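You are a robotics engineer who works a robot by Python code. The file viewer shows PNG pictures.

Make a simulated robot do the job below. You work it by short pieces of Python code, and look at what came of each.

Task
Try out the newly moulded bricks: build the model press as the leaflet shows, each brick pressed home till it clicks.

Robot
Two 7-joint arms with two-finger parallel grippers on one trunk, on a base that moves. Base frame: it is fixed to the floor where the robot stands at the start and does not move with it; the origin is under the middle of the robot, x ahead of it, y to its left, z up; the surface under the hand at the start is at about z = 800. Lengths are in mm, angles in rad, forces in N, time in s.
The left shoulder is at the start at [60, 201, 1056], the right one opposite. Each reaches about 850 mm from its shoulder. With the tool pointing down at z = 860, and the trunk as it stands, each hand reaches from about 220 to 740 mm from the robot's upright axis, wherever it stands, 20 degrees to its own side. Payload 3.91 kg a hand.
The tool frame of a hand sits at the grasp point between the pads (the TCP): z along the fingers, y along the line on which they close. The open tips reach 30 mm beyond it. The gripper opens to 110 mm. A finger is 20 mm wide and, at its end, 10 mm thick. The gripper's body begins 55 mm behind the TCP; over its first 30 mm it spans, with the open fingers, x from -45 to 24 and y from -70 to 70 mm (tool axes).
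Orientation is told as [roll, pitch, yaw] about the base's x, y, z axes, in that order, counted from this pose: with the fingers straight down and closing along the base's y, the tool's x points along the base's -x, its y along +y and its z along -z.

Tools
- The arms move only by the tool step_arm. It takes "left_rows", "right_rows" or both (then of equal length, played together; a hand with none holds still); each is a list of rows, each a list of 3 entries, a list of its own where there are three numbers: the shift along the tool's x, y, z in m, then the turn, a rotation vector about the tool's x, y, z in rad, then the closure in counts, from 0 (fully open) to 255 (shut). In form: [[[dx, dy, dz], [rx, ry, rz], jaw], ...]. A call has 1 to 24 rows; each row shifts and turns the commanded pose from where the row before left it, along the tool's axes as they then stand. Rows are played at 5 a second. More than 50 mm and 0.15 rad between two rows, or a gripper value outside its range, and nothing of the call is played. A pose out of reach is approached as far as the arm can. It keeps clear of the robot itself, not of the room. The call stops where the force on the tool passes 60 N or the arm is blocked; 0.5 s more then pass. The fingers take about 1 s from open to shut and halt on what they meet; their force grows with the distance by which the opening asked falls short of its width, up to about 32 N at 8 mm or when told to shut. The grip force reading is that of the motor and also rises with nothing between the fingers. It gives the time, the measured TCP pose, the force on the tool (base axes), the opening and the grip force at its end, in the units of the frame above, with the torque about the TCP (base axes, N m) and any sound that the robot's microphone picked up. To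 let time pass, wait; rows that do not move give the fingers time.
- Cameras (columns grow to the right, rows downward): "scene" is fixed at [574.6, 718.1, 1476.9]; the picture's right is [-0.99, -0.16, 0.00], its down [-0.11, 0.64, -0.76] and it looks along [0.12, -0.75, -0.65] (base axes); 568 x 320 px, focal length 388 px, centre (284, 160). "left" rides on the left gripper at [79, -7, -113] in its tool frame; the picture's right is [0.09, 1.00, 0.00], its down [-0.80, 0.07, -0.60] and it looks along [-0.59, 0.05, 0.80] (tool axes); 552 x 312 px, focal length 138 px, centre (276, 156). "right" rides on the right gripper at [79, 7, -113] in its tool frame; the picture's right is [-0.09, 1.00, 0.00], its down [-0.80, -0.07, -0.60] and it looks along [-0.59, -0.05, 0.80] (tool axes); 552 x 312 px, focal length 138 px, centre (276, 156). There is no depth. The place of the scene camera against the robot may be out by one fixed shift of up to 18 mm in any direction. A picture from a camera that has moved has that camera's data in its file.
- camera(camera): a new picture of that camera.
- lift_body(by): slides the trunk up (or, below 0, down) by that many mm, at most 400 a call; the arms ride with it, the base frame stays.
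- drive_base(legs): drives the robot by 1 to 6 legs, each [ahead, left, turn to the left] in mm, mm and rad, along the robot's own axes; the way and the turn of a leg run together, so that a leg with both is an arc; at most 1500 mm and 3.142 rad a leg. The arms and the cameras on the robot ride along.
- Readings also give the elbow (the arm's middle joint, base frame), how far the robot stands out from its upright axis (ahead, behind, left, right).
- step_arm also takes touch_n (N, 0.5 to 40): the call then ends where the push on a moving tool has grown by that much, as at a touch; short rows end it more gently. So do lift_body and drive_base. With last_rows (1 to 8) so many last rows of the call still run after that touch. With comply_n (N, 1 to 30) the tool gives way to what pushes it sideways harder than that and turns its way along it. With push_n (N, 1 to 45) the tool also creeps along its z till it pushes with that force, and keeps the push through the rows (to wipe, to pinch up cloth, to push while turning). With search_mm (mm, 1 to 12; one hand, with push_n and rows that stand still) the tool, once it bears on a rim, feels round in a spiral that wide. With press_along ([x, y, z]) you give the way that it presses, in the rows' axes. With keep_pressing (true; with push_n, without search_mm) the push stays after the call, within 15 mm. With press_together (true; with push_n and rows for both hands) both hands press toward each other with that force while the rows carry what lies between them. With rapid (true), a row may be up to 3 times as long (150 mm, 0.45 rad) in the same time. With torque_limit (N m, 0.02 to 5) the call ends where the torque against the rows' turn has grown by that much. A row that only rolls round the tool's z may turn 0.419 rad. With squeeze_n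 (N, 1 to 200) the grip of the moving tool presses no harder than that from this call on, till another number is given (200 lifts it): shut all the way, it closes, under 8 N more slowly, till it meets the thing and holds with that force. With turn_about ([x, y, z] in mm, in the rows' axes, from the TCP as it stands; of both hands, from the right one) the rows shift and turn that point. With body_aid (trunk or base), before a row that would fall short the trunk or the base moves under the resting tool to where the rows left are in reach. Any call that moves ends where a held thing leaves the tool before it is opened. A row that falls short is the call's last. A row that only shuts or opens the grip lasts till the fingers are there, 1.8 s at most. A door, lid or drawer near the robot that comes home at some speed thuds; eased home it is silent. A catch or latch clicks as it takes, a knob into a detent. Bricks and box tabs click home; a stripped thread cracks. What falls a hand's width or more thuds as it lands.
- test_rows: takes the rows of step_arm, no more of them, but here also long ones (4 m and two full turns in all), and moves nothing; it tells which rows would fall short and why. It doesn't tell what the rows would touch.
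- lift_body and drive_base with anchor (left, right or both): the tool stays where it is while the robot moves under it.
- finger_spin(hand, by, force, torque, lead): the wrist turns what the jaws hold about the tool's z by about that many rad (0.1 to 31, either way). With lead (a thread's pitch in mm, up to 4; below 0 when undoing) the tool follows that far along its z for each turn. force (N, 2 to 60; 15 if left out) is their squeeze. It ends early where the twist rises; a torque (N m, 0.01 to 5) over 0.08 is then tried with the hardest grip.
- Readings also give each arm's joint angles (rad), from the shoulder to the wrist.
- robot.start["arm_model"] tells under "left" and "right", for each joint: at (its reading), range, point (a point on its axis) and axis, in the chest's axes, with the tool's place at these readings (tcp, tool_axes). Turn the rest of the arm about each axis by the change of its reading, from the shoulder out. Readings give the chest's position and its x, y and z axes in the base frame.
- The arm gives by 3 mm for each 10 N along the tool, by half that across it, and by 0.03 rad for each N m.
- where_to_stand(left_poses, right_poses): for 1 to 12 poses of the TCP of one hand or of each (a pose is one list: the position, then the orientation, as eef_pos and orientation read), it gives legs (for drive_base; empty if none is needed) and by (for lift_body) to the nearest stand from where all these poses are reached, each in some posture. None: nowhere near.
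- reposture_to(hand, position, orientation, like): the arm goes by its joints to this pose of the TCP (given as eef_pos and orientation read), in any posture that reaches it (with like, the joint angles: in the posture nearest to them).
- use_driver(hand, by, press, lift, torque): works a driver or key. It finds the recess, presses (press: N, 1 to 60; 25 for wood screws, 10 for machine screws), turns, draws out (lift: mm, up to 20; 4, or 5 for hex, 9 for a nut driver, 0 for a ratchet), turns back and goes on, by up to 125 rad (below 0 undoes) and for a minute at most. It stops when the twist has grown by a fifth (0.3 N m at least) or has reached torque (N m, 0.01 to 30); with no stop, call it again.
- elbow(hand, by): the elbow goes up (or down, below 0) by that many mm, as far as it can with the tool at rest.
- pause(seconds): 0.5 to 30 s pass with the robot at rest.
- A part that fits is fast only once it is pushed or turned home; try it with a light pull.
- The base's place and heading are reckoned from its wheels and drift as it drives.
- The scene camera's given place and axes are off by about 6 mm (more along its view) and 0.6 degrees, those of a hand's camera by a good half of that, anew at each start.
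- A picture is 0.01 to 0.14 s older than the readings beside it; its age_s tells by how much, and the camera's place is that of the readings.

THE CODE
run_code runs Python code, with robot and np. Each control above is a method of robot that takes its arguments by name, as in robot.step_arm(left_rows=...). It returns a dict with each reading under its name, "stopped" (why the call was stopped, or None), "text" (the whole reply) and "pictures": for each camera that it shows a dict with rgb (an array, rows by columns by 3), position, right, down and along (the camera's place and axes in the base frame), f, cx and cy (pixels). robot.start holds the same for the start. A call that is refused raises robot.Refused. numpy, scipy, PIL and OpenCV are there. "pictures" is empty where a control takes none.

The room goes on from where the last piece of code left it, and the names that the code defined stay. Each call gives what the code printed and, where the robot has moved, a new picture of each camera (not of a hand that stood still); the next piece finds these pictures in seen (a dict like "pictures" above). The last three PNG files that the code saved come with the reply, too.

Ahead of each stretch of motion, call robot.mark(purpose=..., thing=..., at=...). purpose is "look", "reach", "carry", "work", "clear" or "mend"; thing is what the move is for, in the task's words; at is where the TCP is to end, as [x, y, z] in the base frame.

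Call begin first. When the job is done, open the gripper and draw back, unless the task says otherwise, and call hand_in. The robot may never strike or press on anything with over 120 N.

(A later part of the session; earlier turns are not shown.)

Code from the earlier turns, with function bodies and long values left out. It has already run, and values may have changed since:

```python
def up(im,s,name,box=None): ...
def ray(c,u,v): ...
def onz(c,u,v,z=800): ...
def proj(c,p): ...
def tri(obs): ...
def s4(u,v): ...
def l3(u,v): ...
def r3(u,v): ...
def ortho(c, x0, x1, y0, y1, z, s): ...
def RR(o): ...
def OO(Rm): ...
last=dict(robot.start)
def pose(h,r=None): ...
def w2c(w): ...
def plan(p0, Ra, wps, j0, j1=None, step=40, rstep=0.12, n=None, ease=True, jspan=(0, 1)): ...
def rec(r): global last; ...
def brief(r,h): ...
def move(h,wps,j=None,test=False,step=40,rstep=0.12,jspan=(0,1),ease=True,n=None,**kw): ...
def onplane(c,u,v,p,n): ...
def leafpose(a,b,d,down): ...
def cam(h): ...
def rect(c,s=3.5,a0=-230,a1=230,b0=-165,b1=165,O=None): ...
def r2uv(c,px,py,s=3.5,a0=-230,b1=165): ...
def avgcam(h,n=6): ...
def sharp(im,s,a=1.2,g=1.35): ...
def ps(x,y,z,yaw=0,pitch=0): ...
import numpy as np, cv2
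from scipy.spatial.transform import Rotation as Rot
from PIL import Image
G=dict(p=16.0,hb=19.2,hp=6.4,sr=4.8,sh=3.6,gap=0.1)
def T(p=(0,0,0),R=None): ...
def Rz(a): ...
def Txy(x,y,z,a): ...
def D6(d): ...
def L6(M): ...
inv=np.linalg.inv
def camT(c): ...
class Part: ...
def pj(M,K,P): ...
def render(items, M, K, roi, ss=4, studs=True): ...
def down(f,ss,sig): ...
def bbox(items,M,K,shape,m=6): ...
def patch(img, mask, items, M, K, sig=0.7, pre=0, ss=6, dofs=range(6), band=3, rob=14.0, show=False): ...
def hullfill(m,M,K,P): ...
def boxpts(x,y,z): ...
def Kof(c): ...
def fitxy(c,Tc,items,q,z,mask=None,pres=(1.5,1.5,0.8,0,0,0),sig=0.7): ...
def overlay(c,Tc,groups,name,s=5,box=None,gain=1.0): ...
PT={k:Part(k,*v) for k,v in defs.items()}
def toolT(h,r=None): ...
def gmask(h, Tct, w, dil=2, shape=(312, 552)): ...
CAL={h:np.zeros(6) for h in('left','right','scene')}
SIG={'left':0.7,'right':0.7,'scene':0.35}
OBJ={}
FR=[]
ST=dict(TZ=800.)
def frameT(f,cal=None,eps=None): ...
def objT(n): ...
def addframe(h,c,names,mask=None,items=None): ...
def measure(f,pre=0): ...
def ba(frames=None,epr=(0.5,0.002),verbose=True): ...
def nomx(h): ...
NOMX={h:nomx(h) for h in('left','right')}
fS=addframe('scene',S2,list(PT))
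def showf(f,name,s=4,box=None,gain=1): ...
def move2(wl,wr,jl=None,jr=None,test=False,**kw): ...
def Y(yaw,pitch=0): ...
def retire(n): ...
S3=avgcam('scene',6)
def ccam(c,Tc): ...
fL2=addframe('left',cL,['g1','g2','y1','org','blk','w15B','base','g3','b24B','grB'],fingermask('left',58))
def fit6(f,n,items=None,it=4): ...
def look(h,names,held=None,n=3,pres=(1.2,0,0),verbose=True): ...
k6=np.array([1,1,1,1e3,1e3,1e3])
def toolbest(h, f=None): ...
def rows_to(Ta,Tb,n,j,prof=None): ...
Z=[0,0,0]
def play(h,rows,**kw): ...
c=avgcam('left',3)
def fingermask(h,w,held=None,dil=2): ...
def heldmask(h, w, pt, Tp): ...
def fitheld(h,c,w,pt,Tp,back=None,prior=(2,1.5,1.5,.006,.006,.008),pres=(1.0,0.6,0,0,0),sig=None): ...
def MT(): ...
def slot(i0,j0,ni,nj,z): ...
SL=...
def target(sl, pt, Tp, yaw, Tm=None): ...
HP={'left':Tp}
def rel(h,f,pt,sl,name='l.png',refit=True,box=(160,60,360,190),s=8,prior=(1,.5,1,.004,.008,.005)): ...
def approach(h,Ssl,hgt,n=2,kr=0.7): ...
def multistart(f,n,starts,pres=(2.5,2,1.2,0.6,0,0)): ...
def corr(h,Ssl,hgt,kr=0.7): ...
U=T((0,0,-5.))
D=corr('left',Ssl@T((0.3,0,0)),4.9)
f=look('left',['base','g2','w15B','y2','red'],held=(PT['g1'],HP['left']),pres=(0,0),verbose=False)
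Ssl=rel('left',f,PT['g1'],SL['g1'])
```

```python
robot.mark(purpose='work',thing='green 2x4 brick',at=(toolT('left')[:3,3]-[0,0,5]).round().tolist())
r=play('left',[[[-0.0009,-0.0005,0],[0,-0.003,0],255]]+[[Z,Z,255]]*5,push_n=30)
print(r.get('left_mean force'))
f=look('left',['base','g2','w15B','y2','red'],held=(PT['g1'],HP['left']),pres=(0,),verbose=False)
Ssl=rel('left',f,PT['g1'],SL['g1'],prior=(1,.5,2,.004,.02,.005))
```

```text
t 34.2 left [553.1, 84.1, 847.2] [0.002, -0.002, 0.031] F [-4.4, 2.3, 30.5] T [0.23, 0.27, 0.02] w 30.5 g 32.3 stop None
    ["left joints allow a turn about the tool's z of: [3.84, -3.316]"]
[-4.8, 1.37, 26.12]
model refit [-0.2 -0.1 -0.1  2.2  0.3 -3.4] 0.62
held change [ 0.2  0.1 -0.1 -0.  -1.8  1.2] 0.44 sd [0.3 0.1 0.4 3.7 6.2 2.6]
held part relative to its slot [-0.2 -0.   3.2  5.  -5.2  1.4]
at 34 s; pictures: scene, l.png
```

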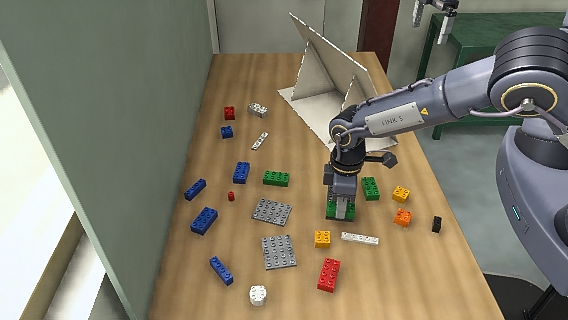

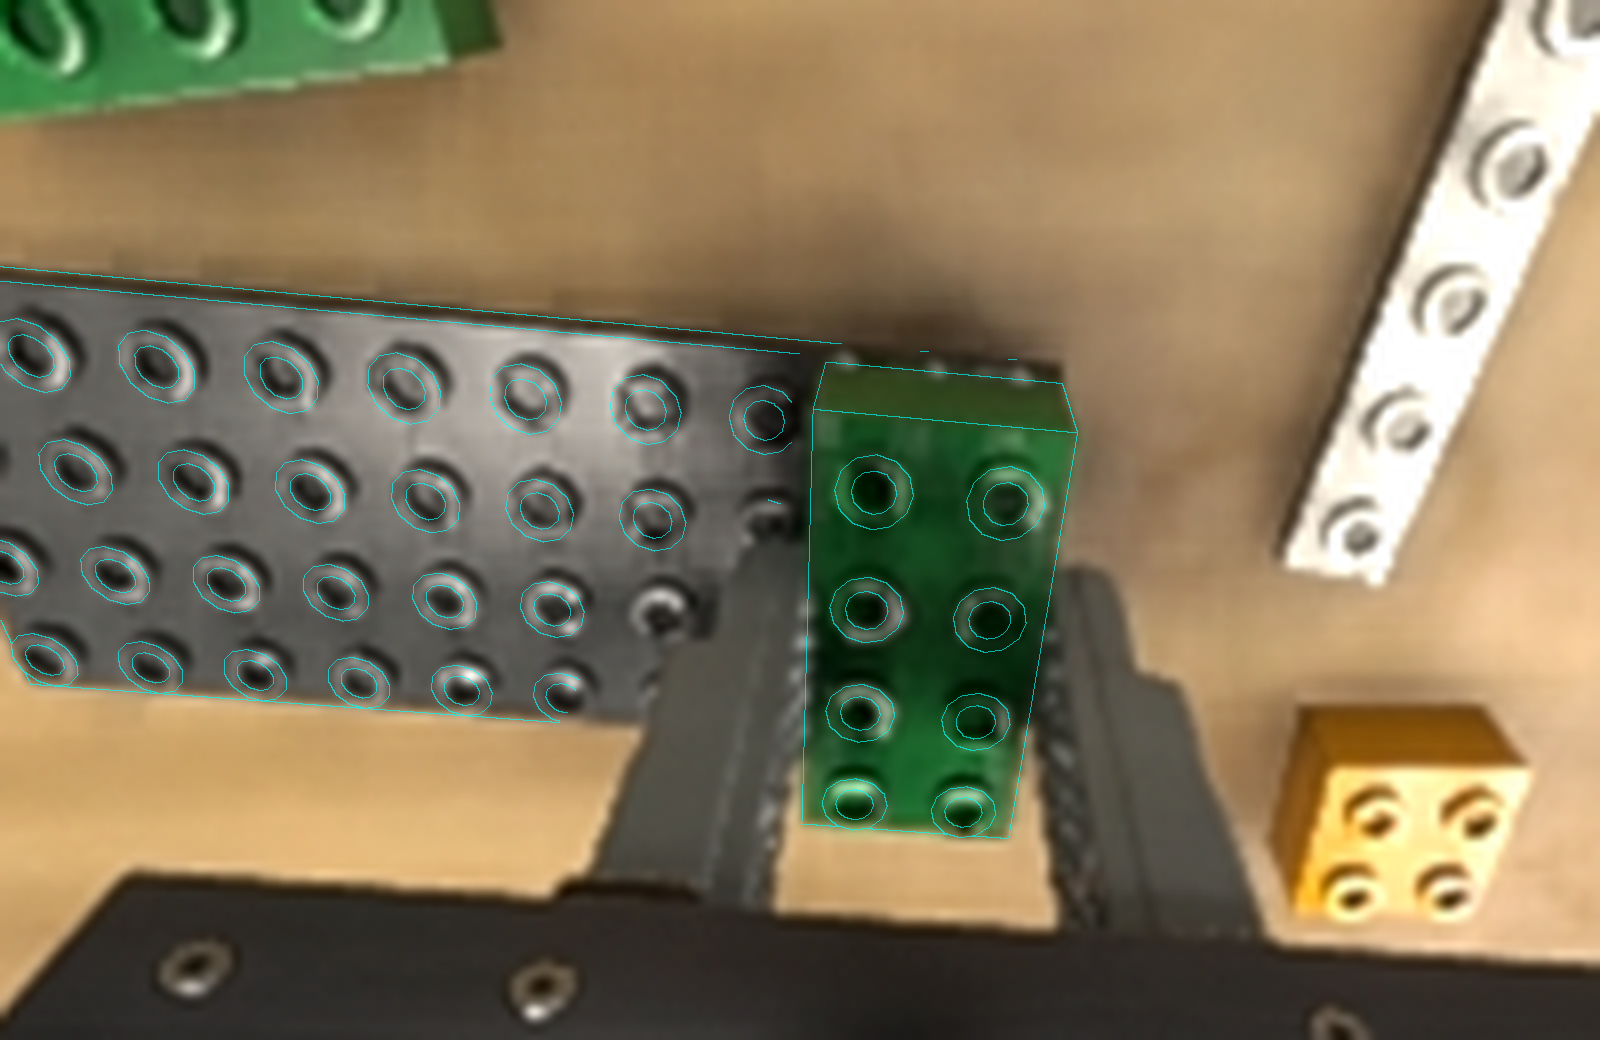

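```python
r=play('left',[[Z,Z,255]]*5,push_n=44)
print(r.get('left_mean force'))
f=look('left',['base','g2','w15B','y2','red'],held=(PT['g1'],HP['left']),pres=(0,),verbose=False)
Ssl=rel('left',f,PT['g1'],SL['g1'],prior=(1,.5,2,.004,.02,.005))
S4=avgcam('scene',6); up(S4['rgb'],24,'s.png',(318,185,364,228))
```

```text
t 35.5 left [553.8, 84.5, 846.4] [0.0, -0.007, 0.031] F [-7.2, 3.2, 43.7] T [0.3, 0.19, 0.02] w 30.4 g 31.3 stop None
    ["left joints allow a turn about the tool's z of: [3.84, -3.316]"]
[-6.57, 3.23, 39.35]
model refit [-0.4  0.1  0.2  1.6  1.3 -3.8] 0.63
held change [ 0.1 -0.   1.3 -0.7 -3.1  1.1] 0.42 sd [0.3 0.1 0.4 3.7 5.8 2.5]
held part relative to its slot [  0.2  -0.2   2.9   2.1 -15.5   3.1]
frame diff 0.793759169600939
at 36 s; pictures: scene, l.png, s.png
```

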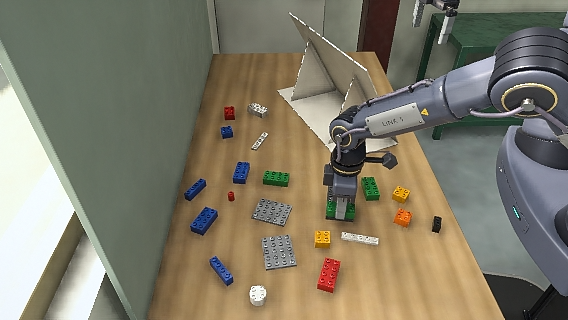

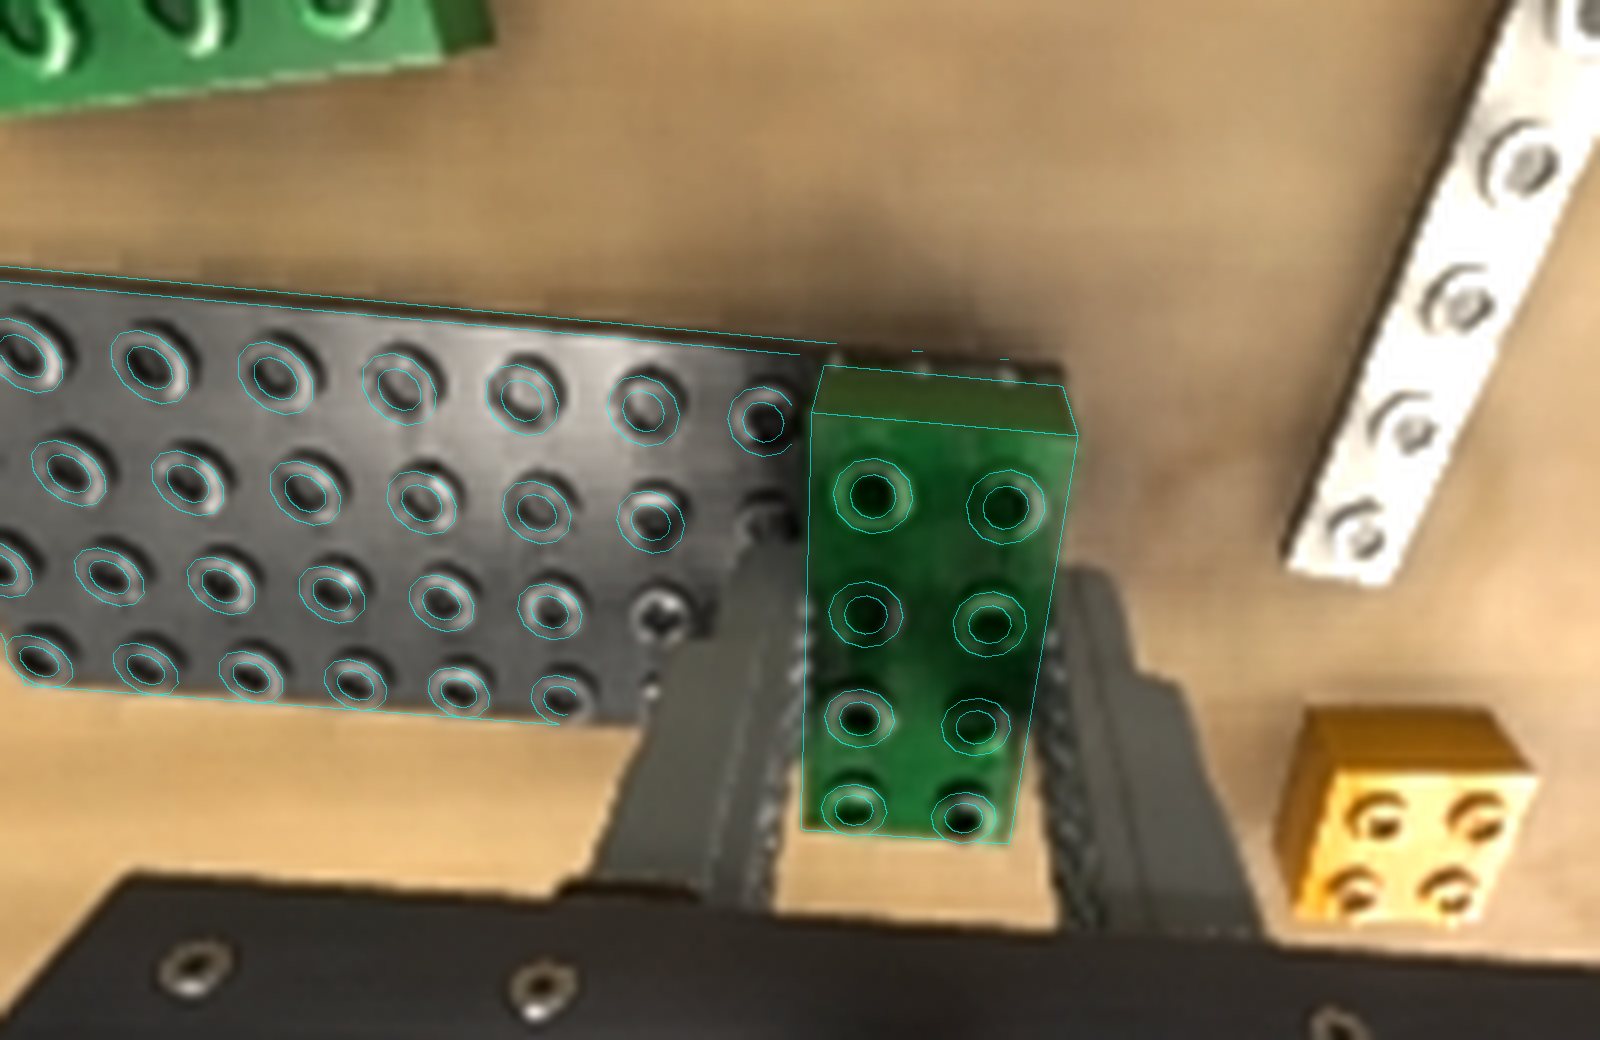

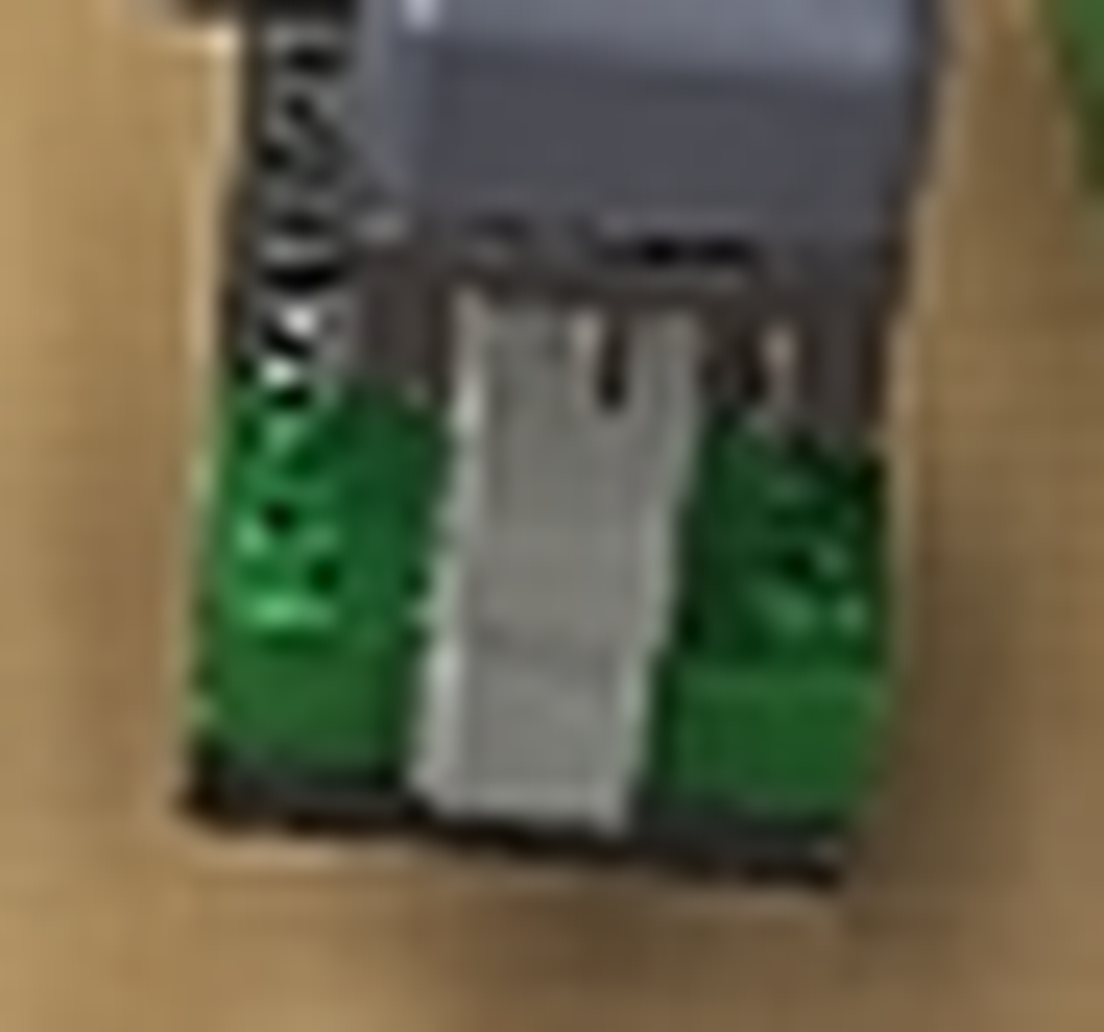

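```python
print(c['position'])
fG=addframe('left',c,['w15B','base#'+[k for k in OBJ if k.startswith('base#')][0].split('#')[1],'g3','grB'],fingermask('left',30.5,(PT['g1'],HP['left'])))
measure(fG,1);ba(verbose=False);measure(fG);ba()
def fitfree(img,mask,items,M,K,sig,dofs=(0,1,2,5),ss=12,it=4,back=None):
    ii=list(dofs)
    for i in range(it):
        o=patch(img,mask,items,M,K,sig=sig,dofs=dofs,ss=ss,back=back)
        d=np.zeros(6);d[ii]=np.linalg.solve(o[0][np.ix_(ii,ii)]+np.diag(np.array([.1,.1,.1,50,50,50])[ii]),o[1][ii]);M=M@D6(d)
    return M,o[2]
K=Kof(c)
hm=heldmask('left',30.5,PT['g1'],HP['left'])
for gap in (0.0,0.1,0.2,0.3,0.45):
    G['gap']=gap; out=[]
    M0=inv(frameT(fG))@Txy(435.3,238,ST['TZ'],0.501)
    M,cs=fitfree(c['rgb'],hm,[(PT['g1'],np.eye(4))],M0,K,0.55); out.append((round(cs,3),L6(inv(M0)@M)[:3].round(2).tolist()))
    for g,n in ((fL2,'y1'),(fL2,'g2'),(fL2,'org'),(f,'g2'),(f,'base')):
        M0=inv(frameT(g))@objT(n); M,cs=fitfree(g['c']['rgb'],g['mask'],g['items'][n],M0,K,0.55,ss=8,it=3); out.append((round(cs,3),L6(inv(M0)@M)[2].round(2)))
    print(gap,out)
G['gap']=0.1
```

```text
[370.1 193.4 949.8]
left [ 1.4  3.5  2.2  1.8 -3.   0.4] sd [0.3 1.3 1.7 0.8 1.1 1.5]
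right [ 2.5 -1.1 -0.4 -2.9  2.4 -4.6] sd [0.8 1.5 1.7 2.  2.  2.1]
scene [-8.9 -6.9  1.9  9.5  1.  -3.2] sd [1.6 1.7 1.4 0.7 1.5 1.2]
TZ 799.59 sd 2.00 chi2 med 2.1 max 11.3 101
0.0 [(0.826, [3.0, -0.07, -4.52]), (0.479, np.float64(0.24)), (0.364, np.float64(-0.65)), (0.415, np.float64(0.12)), (0.367, np.float64(0.56)), (0.636, np.float64(0.22))]
0.1 [(0.825, [2.73, -0.11, -3.92]), (0.476, np.float64(0.32)), (0.353, np.float64(-0.63)), (0.411, np.float64(0.71)), (0.365, np.float64(0.88)), (0.634, np.float64(0.34))]
0.2 [(0.823, [2.52, -0.13, -3.39]), (0.476, np.float64(0.38)), (0.347, np.float64(-0.41)), (0.412, np.float64(1.29)), (0.364, np.float64(1.14)), (0.633, np.float64(0.49))]
0.3 [(0.82, [2.28, -0.15, -2.76]), (0.478, np.float64(0.43)), (0.343, np.float64(-0.15)), (0.415, np.float64(1.32)), (0.365, np.float64(1.4)), (0.634, np.float64(0.61))]
0.45 [(0.818, [1.87, -0.19, -1.79]), (0.485, np.float64(0.59)), (0.344, np.float64(0.28)), (0.423, np.float64(2.1)), (0.372, np.float64(1.79)), (0.639, np.float64(0.8))]
at 36 s; pictures: none, as the robot has not moved
```

```python
def contactfit(h,f,pt,sl,hgt=4.5,name='l.png',box=(200,75,340,185),s=11,verbose=True,tilt=0.01):
    # the held part stands at a known height over its slot: fit only its x, y and turn against the model in this picture
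    Tct=NOMX[h]@D6(CAL[h]); c=f['c']; K=Kof(c)
    Mm=inv(frameT(f))@MT(); items=f['items']['base']
    Wp=np.diag(1/np.array([2.5,2.5,0.6,.002,.002,.03])**2); M0=Mm.copy()
    for pre in (1,0.5,0,0):
        o=patch(c['rgb'],f['mask'],items,Mm,K,sig=SIG[h],pre=pre,ss=8)
        Mm=Mm@D6(np.linalg.solve(o[0]+Wp,o[1]-Wp@L6(inv(M0)@Mm)))
    Tm=Tct@Mm
    Ss=min([Tm@sl@Txy(0,0,0,k*np.pi/2) for k in (range(4) if pt.nx==pt.ny else (0,2))],key=lambda S_:abs(L6(inv(S_)@HP[h])[5]))
    e=L6(inv(Ss)@HP[h]); X=Ss@Txy(e[0],e[1],hgt,e[5]); X0=X.copy()
    Wp=np.diag(1/np.array([3,3,0.02,.003,tilt,.02])**2)
    for pre in (0.8,0,0,0):
        o2=patch(c['rgb'],heldmask(h,f['w'],pt,X),[(pt,np.eye(4))],inv(Tct)@X,K,sig=SIG[h],pre=pre,back=(items,Mm),ss=10)
        X=X@D6(np.linalg.solve(o2[0]+Wp,o2[1]-Wp@L6(inv(X0)@X)))
    e=L6(inv(Ss)@X)
    if verbose: print('model refit',L6(inv(M0)@Mm)*k6,round(o[2],2),'| on the studs:',np.round(e*k6,2).tolist(),round(o2[2],3),'in tool',X[:3,3].round(2).tolist())
    if name:
        a=overlay(c,Tct,[(items,Tm)],None,s,box,1.3); b=overlay(c,Tct,[([(pt,np.eye(4))],X)],None,s,box,1.3)
        hm=render([(pt,np.eye(4))],inv(Tct)@X,K,box,s)>0; hm=cv2.dilate(hm.astype(np.uint8),np.ones((3,3),np.uint8))>0
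        keep=cv2.resize(f['mask'][box[1]:box[3],box[0]:box[2]].astype(np.uint8),None,fx=s,fy=s,interpolation=cv2.INTER_NEAREST)>0
        a[hm|~keep]=b[hm|~keep]; Image.fromarray(a).save(name)
    return Ss,X,e
G['gap']=0.2
for g in FR[-6:-1]: contactfit('left',g,PT['g1'],SL['g1'],name=None) if 'w' in g else None
robot.mark(purpose='mend',thing='green 2x4 brick',at=toolT('left')[:3,3].round().tolist())
r=play('left',[[Z,Z,255]]*4+[[[-0.0004,0,0],Z,255]]*2+[[Z,Z,255]]*2,push_n=3)
print(r.get('left_mean force'))
f=look('left',['base','g2','w15B','y2','red'],held=(PT['g1'],HP['left']),pres=(0,),verbose=False)
Ss,X,e=contactfit('left',f,PT['g1'],SL['g1'])
```

```text
model refit [ 0.1  0.1 -0.   1.3  0.   0.1] 0.8 | on the studs: [1.68, -2.71, 4.5, 0.2, 4.96, 63.53] 0.482 in tool [-0.99, 0.31, 36.22]
model refit [ 0.  -0.  -0.1  1.2 -0.2 -0.8] 0.65 | on the studs: [-0.31, -1.03, 4.5, -0.06, -0.34, 23.12] 0.438 in tool [-2.18, 0.37, 37.84]
model refit [ 0.5  0.   0.2  0.9  0.7 -0.3] 0.68 | on the studs: [-0.83, 0.62, 4.5, 0.01, 2.59, -1.59] 0.44 in tool [-1.93, 0.38, 37.54]
model refit [-0.1  0.   0.   1.7  0.3 -3.3] 0.62 | on the studs: [-1.05, -0.23, 4.5, 0.06, 5.29, 2.3] 0.442 in tool [-1.02, 0.26, 36.21]
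model refit [-0.4  0.2  0.3  1.5  1.4 -4.1] 0.63 | on the studs: [-0.92, -0.32, 4.5, -0.65, 1.0, 3.49] 0.417 in tool [-0.77, 0.24, 34.59]
t 37.3 left [555.2, 85.8, 844.1] [-0.004, -0.003, 0.028] F [0.7, -1.0, 2.3] T [0.02, -0.01, 0.01] w 30.4 g 32.1 stop None
    ["left joints allow a turn about the tool's z of: [3.84, -3.316]"]
[-0.57, 0.47, 2.69]
model refit [-0.8 -0.3 -0.4  1.6  0.4 -2.3] 0.62 | on the studs: [-0.86, 0.55, 4.5, -0.71, 12.89, -0.19] 0.442 in tool [-0.32, 0.27, 33.94]
at 37 s; pictures: scene, l.png
```

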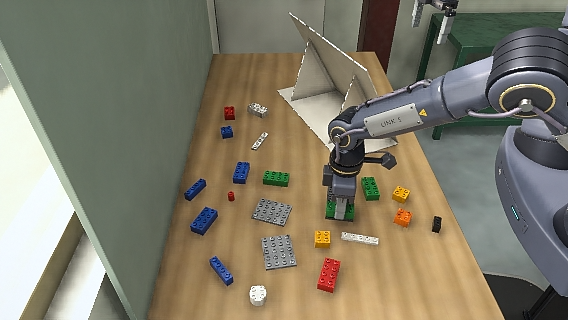

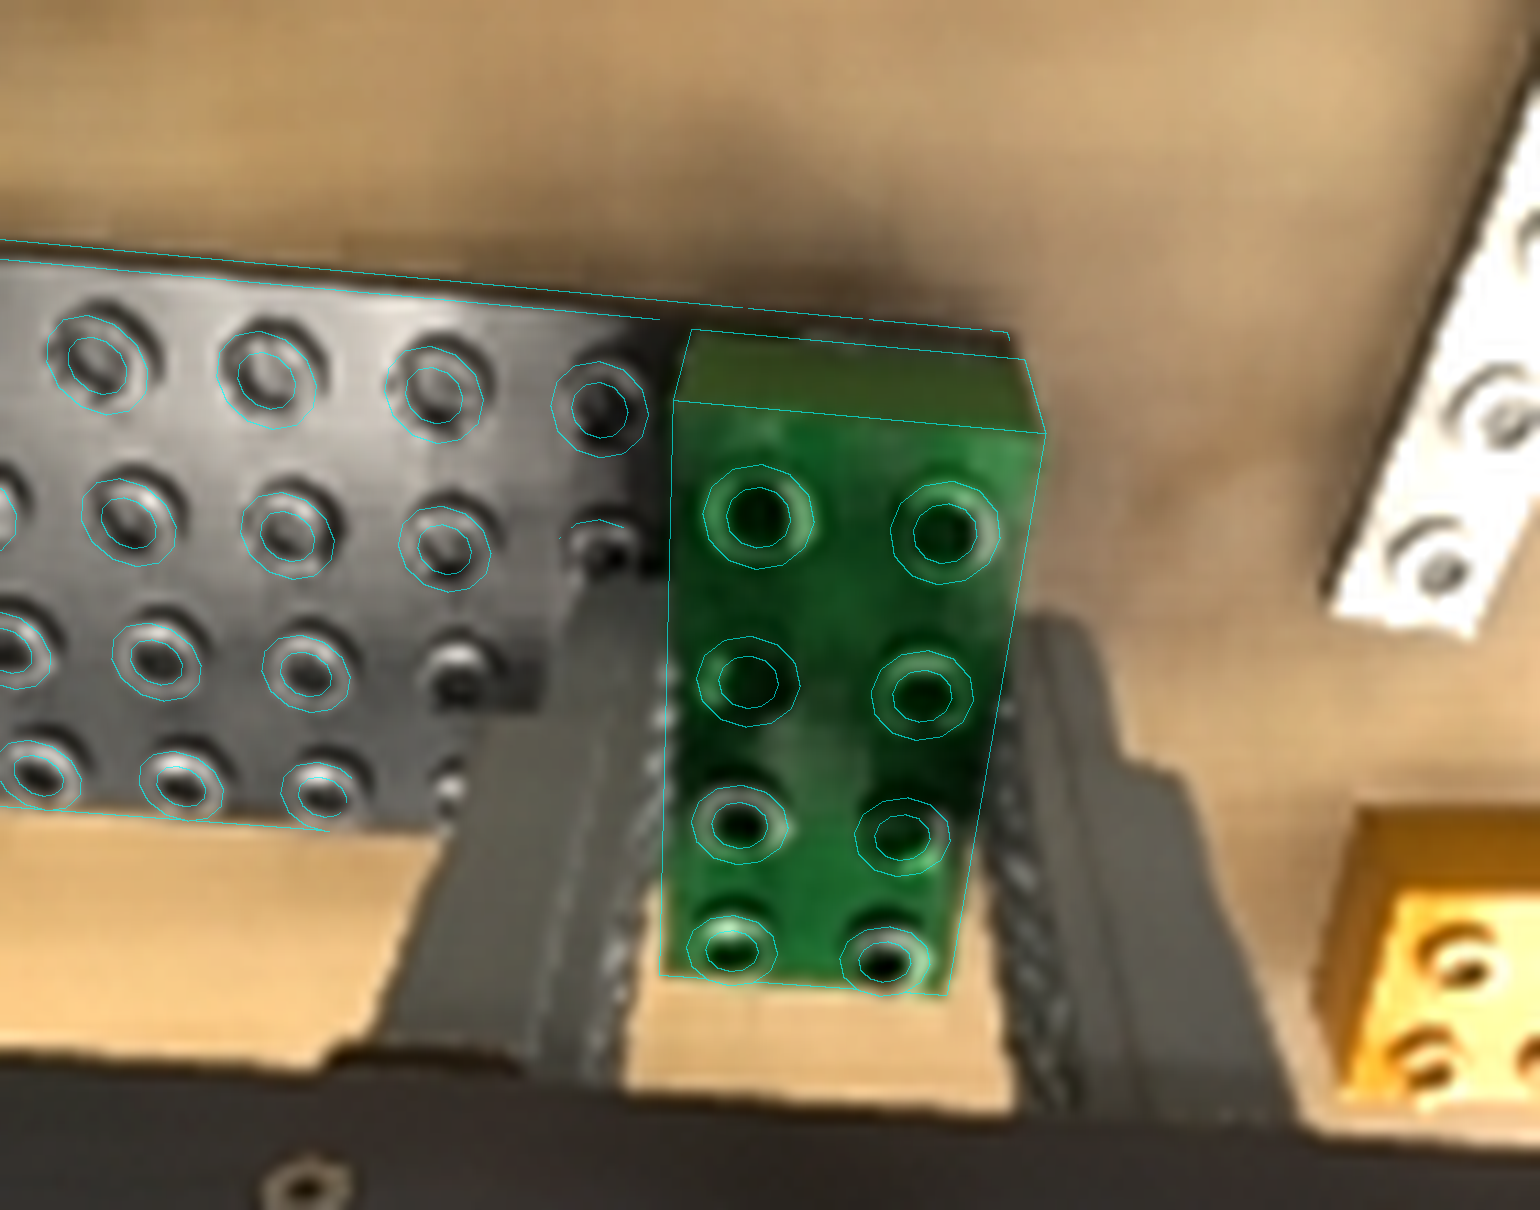

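```python
def poses(fs,h='left'):
    for g in fs:
        if 'tool' in g:
            Tt=camT(g['c'])@D6(g['eps'])@inv(NOMX[h]); Tc=camT(g['c'])@inv(NOMX[h]); Tr=g['tool']
            print('BA',Tt[:3,3],OO(Tt[:3,:3])*1e3,' camdata',Tc[:3,3],OO(Tc[:3,:3])*1e3,' read',Tr[:3,3],OO(Tr[:3,:3])*1e3)
for i in range(2): measure(f); ba(verbose=False,epr=(1.0,0.003))
poses(FR[-8:])
hf=[g for g in FR if 'w' in g]
Image.fromarray(np.concatenate([np.array(Image.fromarray(np.clip(g['c']['rgb'][88:178,236:306]*1.5,0,255).astype(np.uint8)).resize((560,720),Image.LANCZOS)) for g in hf[-3:]],1)).save('l.png')
S5=avgcam('scene',6)
Image.fromarray(np.concatenate([np.array(Image.fromarray(s_['rgb'][185:228,318:364]).resize((46*18,43*18),Image.LANCZOS)) for s_ in (S4,S5)],1)).save('s.png')
```

```text
BA [554.5  84.9 850.5] [ -0.2   5.9 115.5]  camdata [554.2  84.5 850.7] [ -0.9   7.  115.3]  read [553.6  84.6 851.3] [  0.   8. 114.]
BA [556.2  81.6 846.6] [ 2.1 -1.4 99.4]  camdata [555.7  82.3 847.6] [ 4.2 -0.2 98.5]  read [555.5  82.6 847.4] [  2.   1. 100.]
BA [553.4  83.1 848.2] [-0.4  7.1 56.9]  camdata [553.1  83.6 848. ] [ 0.9  8.4 55.8]  read [553.5  85.2 849.9] [-2. 10. 55.]
BA [553.   85.3 848.1] [-1.7  9.  30.1]  camdata [553.1  86.2 848.2] [-0.2  8.7 29.2]  read [552.4  85.6 849.6] [-1.  8. 30.]
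BA [553.6  83.8 846.7] [ 3.2 -0.4 30.1]  camdata [553.4  84.  846.8] [ 3.6 -0.4 29.5]  read [553.1  84.1 847.2] [ 2. -2. 31.]
BA [553.6  83.6 845.2] [ 0.1 -8.3 29.8]  camdata [553.2  83.5 845.3] [-0.2 -7.9 29.3]  read [553.8  84.5 846.4] [ 0. -7. 31.]
BA [555.1  84.3 844. ] [-2.7 -2.9 29.5]  camdata [554.4  84.  843.9] [-3.3 -1.8 29. ]  read [555.2  85.8 844.1] [-4. -3. 28.]
frame diff 0.7961799442488263
at 37 s; pictures: l.png, s.png
```

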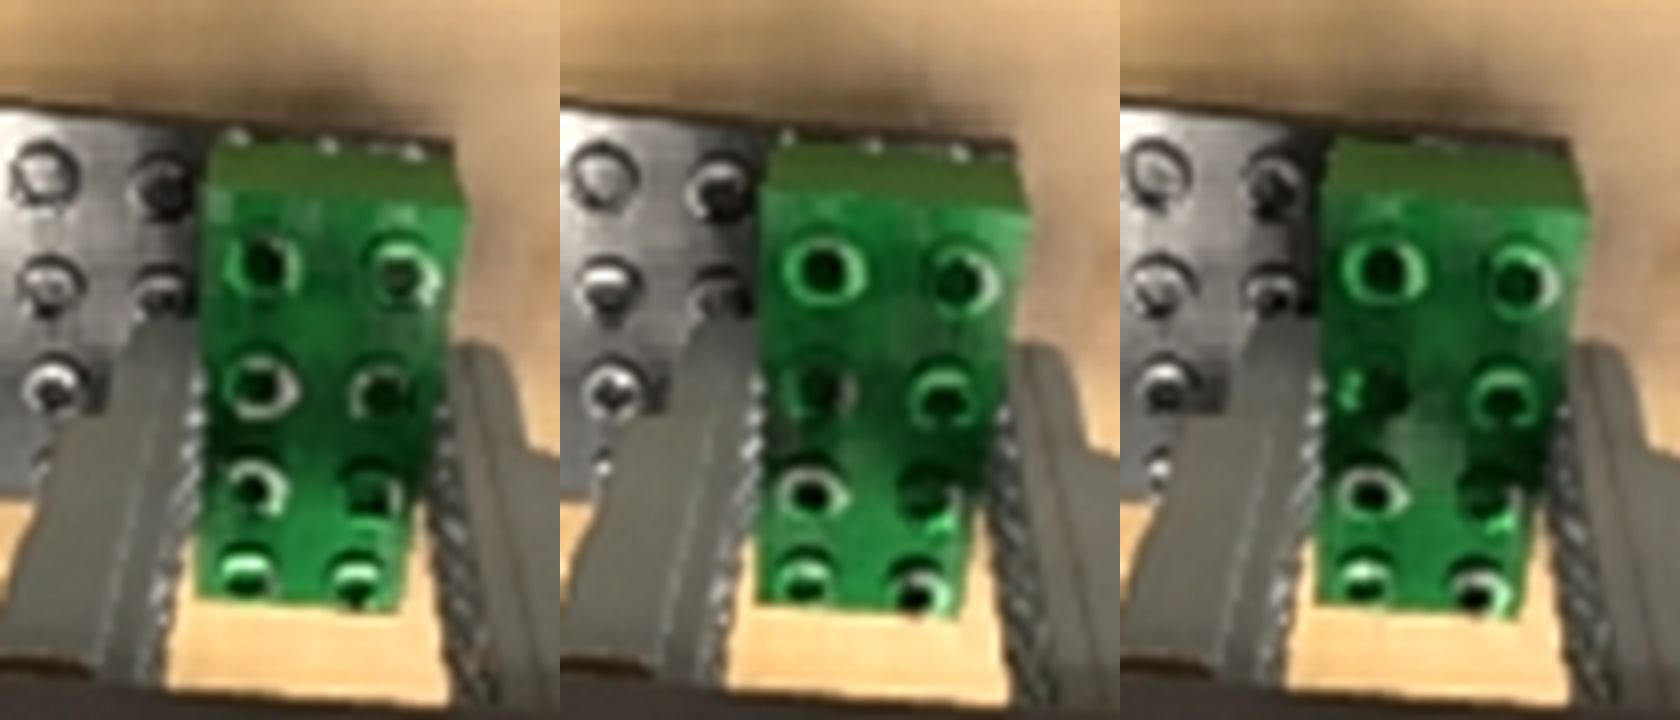

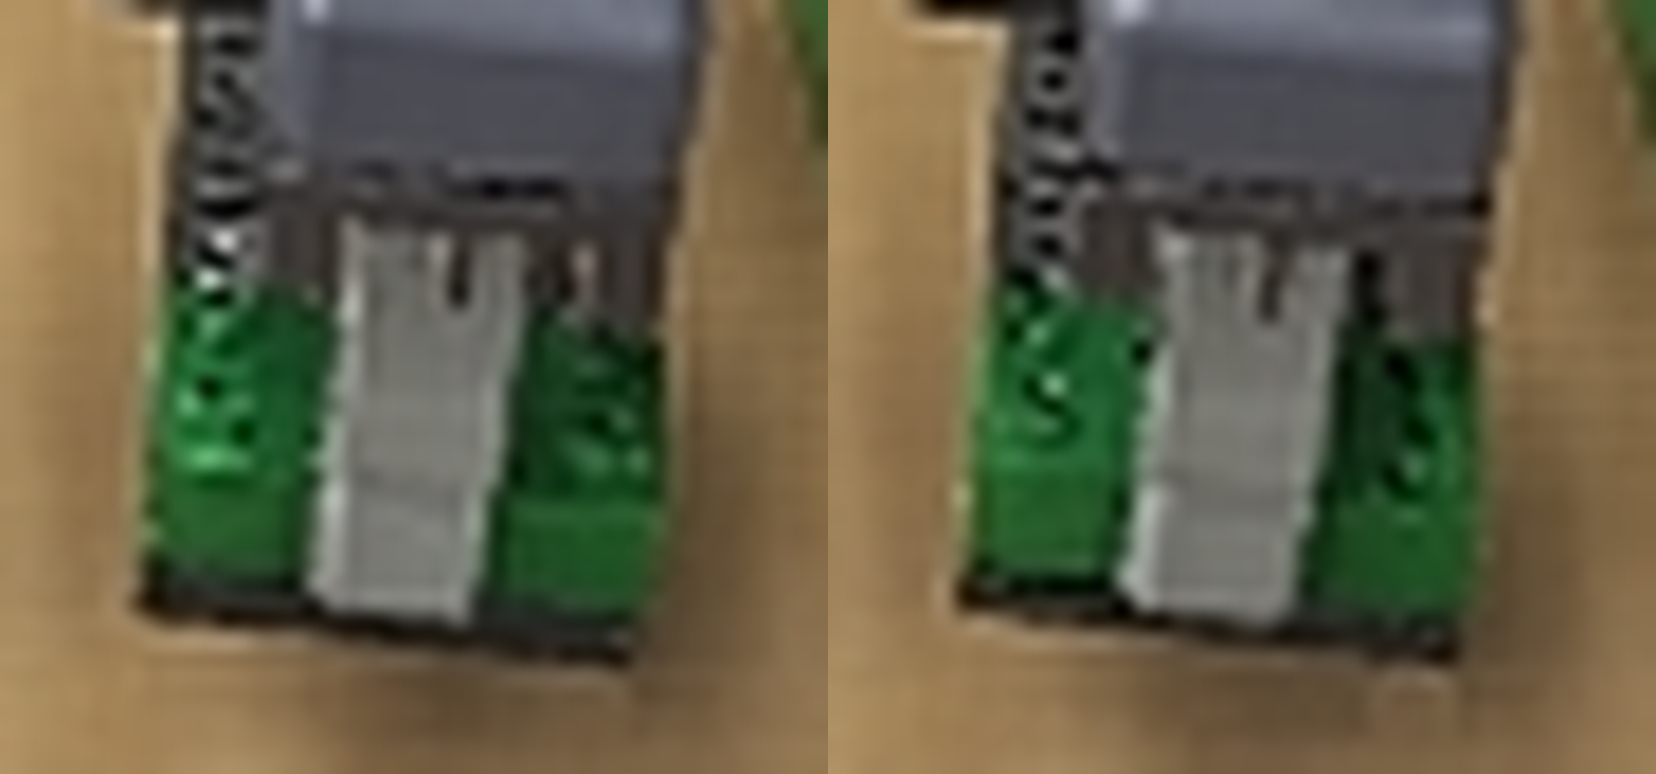

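```python
robot.mark(purpose='work',thing='green 2x4 brick',at=(toolT('left')[:3,3]-[0,0,3]).round().tolist())
r=play('left',[[Z,Z,255]]*6,push_n=30)
print(r.get('left_mean force'))
f=look('left',['base','g2','w15B','y2','red'],held=(PT['g1'],HP['left']),pres=(0,0),verbose=False)
poses([f])
Ss,X,e=contactfit('left',f,PT['g1'],SL['g1'],hgt=0)
```

```text
t 38.7 left [554.6, 85.1, 841.5] [-0.004, -0.005, 0.028] F [-4.6, 3.3, 30.9] T [0.04, 0.09, -0.02] w 30.8 g 32.4 stop None
    ["left joints allow a turn about the tool's z of: [3.84, -3.316]", 'heard: click']
[-3.73, 2.2, 21.46]
BA [555.5  84.8 840.4] [-3.2 -3.  29.7]  camdata [556.1  85.3 840.5] [-2.4 -4.2 30.1]  read [554.6  85.1 841.5] [-4. -5. 28.]
model refit [-0.2 -0.9 -0.3  1.8  0.4 -0. ] 0.66 | on the studs: [0.09, 0.56, -0.0, -1.13, 4.13, -2.21] 0.397 in tool [-0.96, 0.34, 34.76]
at 39 s; pictures: scene, left, l.png
```

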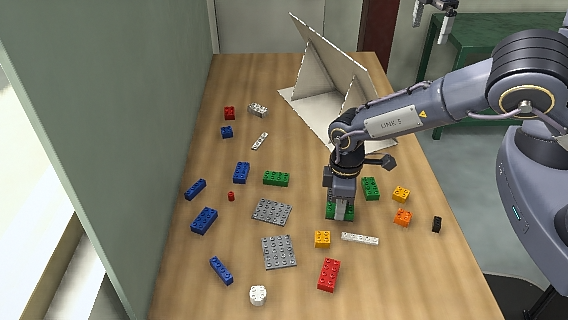

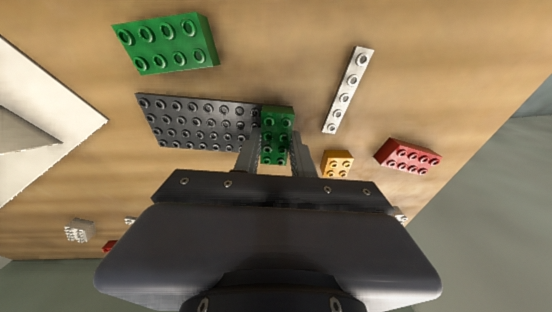

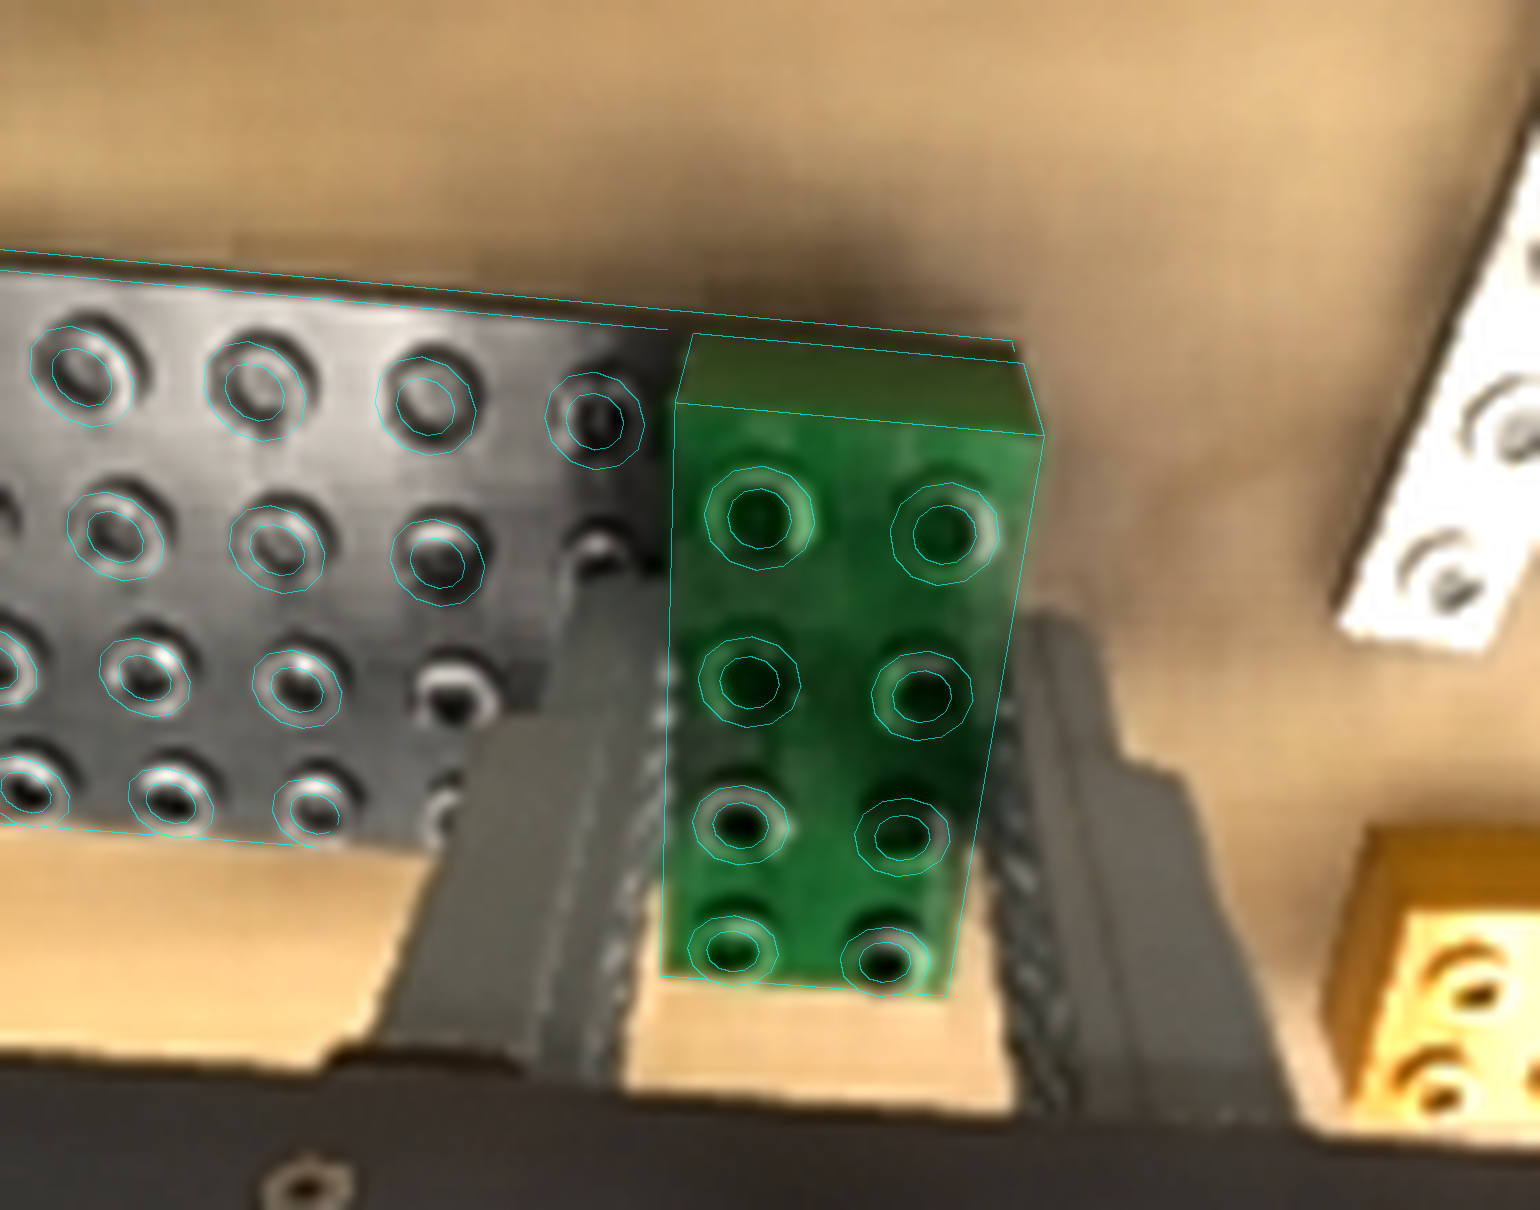

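```python
HP['left']=X
robot.mark(purpose='work',thing='green 2x4 brick',at=(toolT('left')[:3,3]+[0,0,3]).round().tolist())
fprev=f
r=play('left',[[[0,0,-0.007],Z,255],[[0,0,-0.0055],Z,255],[Z,Z,255],[Z,Z,255]])
print(r.get('left_mean force'))
f=look('left',['g2','w15B','y2','red'],held=(PT['g1'],HP['left']),pres=(0,0),verbose=False); poses([f])
M0=inv(frameT(fprev))@MT()
M,cs=fitfree(f['c']['rgb'],f['mask'],OBJ['base']['items'],M0,K,0.55,dofs=(0,1,2,4,5),ss=8)
print('plate against camera, change',L6(inv(M0)@M)*k6,'plate in world',L6(inv(MT())@frameT(f)@M)*k6)
```

```text
t 39.6 left [555.4, 85.1, 842.0] [-0.004, -0.005, 0.03] F [1.4, 0.4, 2.7] T [0.01, 0.03, 0.02] w 30.4 g 31.8 stop None
    ["left joints allow a turn about the tool's z of: [3.84, -3.316]"]
[1.16, 0.2, 3.33]
BA [555.9  84.2 840.7] [-2.9 -6.3 30.1]  camdata [555.4  84.1 841. ] [-3.4 -5.1 30.2]  read [555.4  85.1 842. ] [-4. -5. 30.]
plate against camera, change [-0.1 -0.9 -0.1 -0.   0.  -0.6] plate in world [-0.7 -1.5  0.1 -3.4 -0.3 -0.2]
at 40 s; pictures: scene
```

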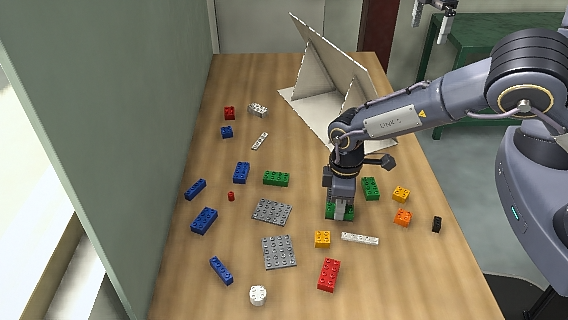

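```python
r=play('left',[[[0,0,-0.0045],Z,255],[Z,Z,255]])
f=look('left',['g2','w15B','y2','red'],held=(PT['g1'],HP['left']),pres=(0,0),verbose=False); poses([f])
M,cs=fitfree(f['c']['rgb'],f['mask'],OBJ['base']['items'],M,K,0.55,dofs=(0,1,2,4,5),ss=8)
print('plate against camera, change',L6(inv(M0)@M)*k6,'plate in world',L6(inv(MT())@frameT(f)@M)*k6)
```

```text
t 40.2 left [553.2, 85.4, 845.2] [-0.001, 0.002, 0.03] F [-0.5, -0.2, -1.0] T [0.0, -0.01, 0.0] w 30.4 g 31.4 stop None
    ["left joints allow a turn about the tool's z of: [3.84, -3.316]"]
BA [554.7  84.7 844.1] [-2.   0.9 29.4]  camdata [555.1  84.5 844.7] [-2.9  0.3 29.1]  read [553.2  85.4 845.2] [-1.  2. 30.]
plate against camera, change [-0.2 -1.  -0.3  0.   0.9 -1.8] plate in world [-0.2 -0.1  3.3  3.8 -0.4 -2.1]
at 40 s; pictures: scene, left
```

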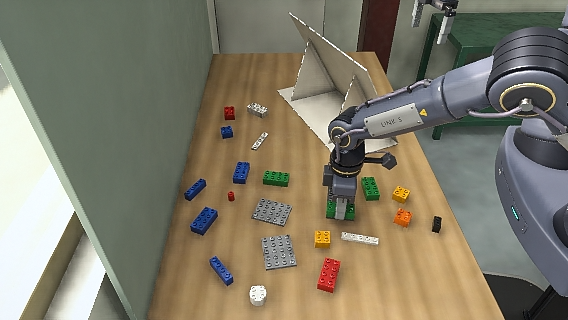

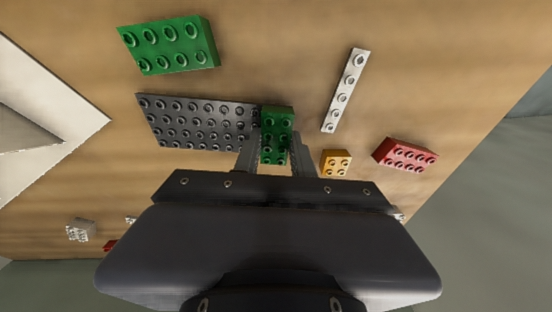

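```python
def seat(name,key):
    # the part now belongs to the model
    retire('base'); OBJ['base']['items']=OBJ['base']['items']+[(PT[name],SL[key])]; PLACED.append(name)
PLACED=[]
seat('g1','g1')
SC=ccam(S3,frameT(fS))
c0=onz(SC,*s4(1070,573)[1:],ST['TZ']); c1=onz(SC,*s4(843,648)[1:],ST['TZ']); c2=onz(SC,*s4(588,362)[1:],ST['TZ'])
ew_=(c2-c1)/np.linalg.norm(c2-c1); t0=onplane(SC,*s4(948,281)[1:],c0,ew_); t1=onplane(SC,*s4(638,50)[1:],c2,ew_); print(c0,c1,c2,t0,t1)
robot.mark(purpose='clear',thing='green 2x4 brick',at=(toolT('left')[:3,3]+[0,0,35]).round().tolist())
r=play('left',[[[0,0,0.0033],Z,255],[Z,Z,w2c(46)],[[0,0,-0.014],Z,w2c(46)],[[0,0,-0.022],Z,w2c(46)]])
q=OBJ['g2']['q']
robot.mark(purpose='reach',thing='green 2x4 brick',at=[round(q[0]),round(q[1]),837])
p0,Ra=pose('left')
r=move('left',[((p0+[q[0],q[1],872])/2+[0,0,12],Y(0.12)),(np.array([q[0],q[1],872.]),Y(q[2]-np.pi/2))],j=w2c(86),step=35)
f=look('left',['base','g2','y1','org','w15B','y2'],pres=(1.5,0.8,0,0))
print(OBJ['g2']['q'].round(3).tolist(),OBJ['base']['q'].round(3).tolist())
showf(f,'left.png',4,(100,0,500,200))
```

```text
[ 405.3 -224.1  799.6] [ 563.  -111.6  799.6] [ 803.6 -464.2  799.6] [ 528.5 -140.  1061.6] [ 766.6 -489.5 1062.6]
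t 41.7 left [552.9, 84.2, 877.3] [-0.001, 0.002, 0.03] F [-0.1, 0.3, -1.0] T [0.0, -0.02, 0.01] w 46.2 g 0.0 stop None
    ["left joints allow a turn about the tool's z of: [3.84, -3.316]"]
t 43.0 left [487.6, -8.1, 870.1] [0.002, 0.002, 0.216] F [-0.2, -0.2, -0.2] T [0.0, -0.01, -0.01] w 86.0 g 0.0 stop None
    ["left joints allow a turn about the tool's z of: [4.363, -2.967]"]
left [ 1.4  3.1  2.2  1.3 -2.8 -0.1] sd [0.3 1.3 1.7 0.7 1.  1.3]
right [ 2.7 -1.1 -0.5 -2.8  2.3 -5. ] sd [0.8 1.4 1.7 2.  1.9 2. ]
scene [-8.3 -7.   1.8  9.3  0.5 -3.2] sd [1.5 1.7 1.4 0.7 1.4 1.1]
TZ 799.56 sd 2.00 chi2 med 2.4 max 22.9 124
eps [-0.7 -0.7 -0.2  0.4 -0.4 -0.4] {'base': 0.4, 'g2': 0.51, 'y1': 0.43, 'org': 0.42, 'w15B': 0.44}
[486.115, -8.225, 1.792] [557.538, 20.091, 1.601]
at 43 s; pictures: scene, left, left.png
```

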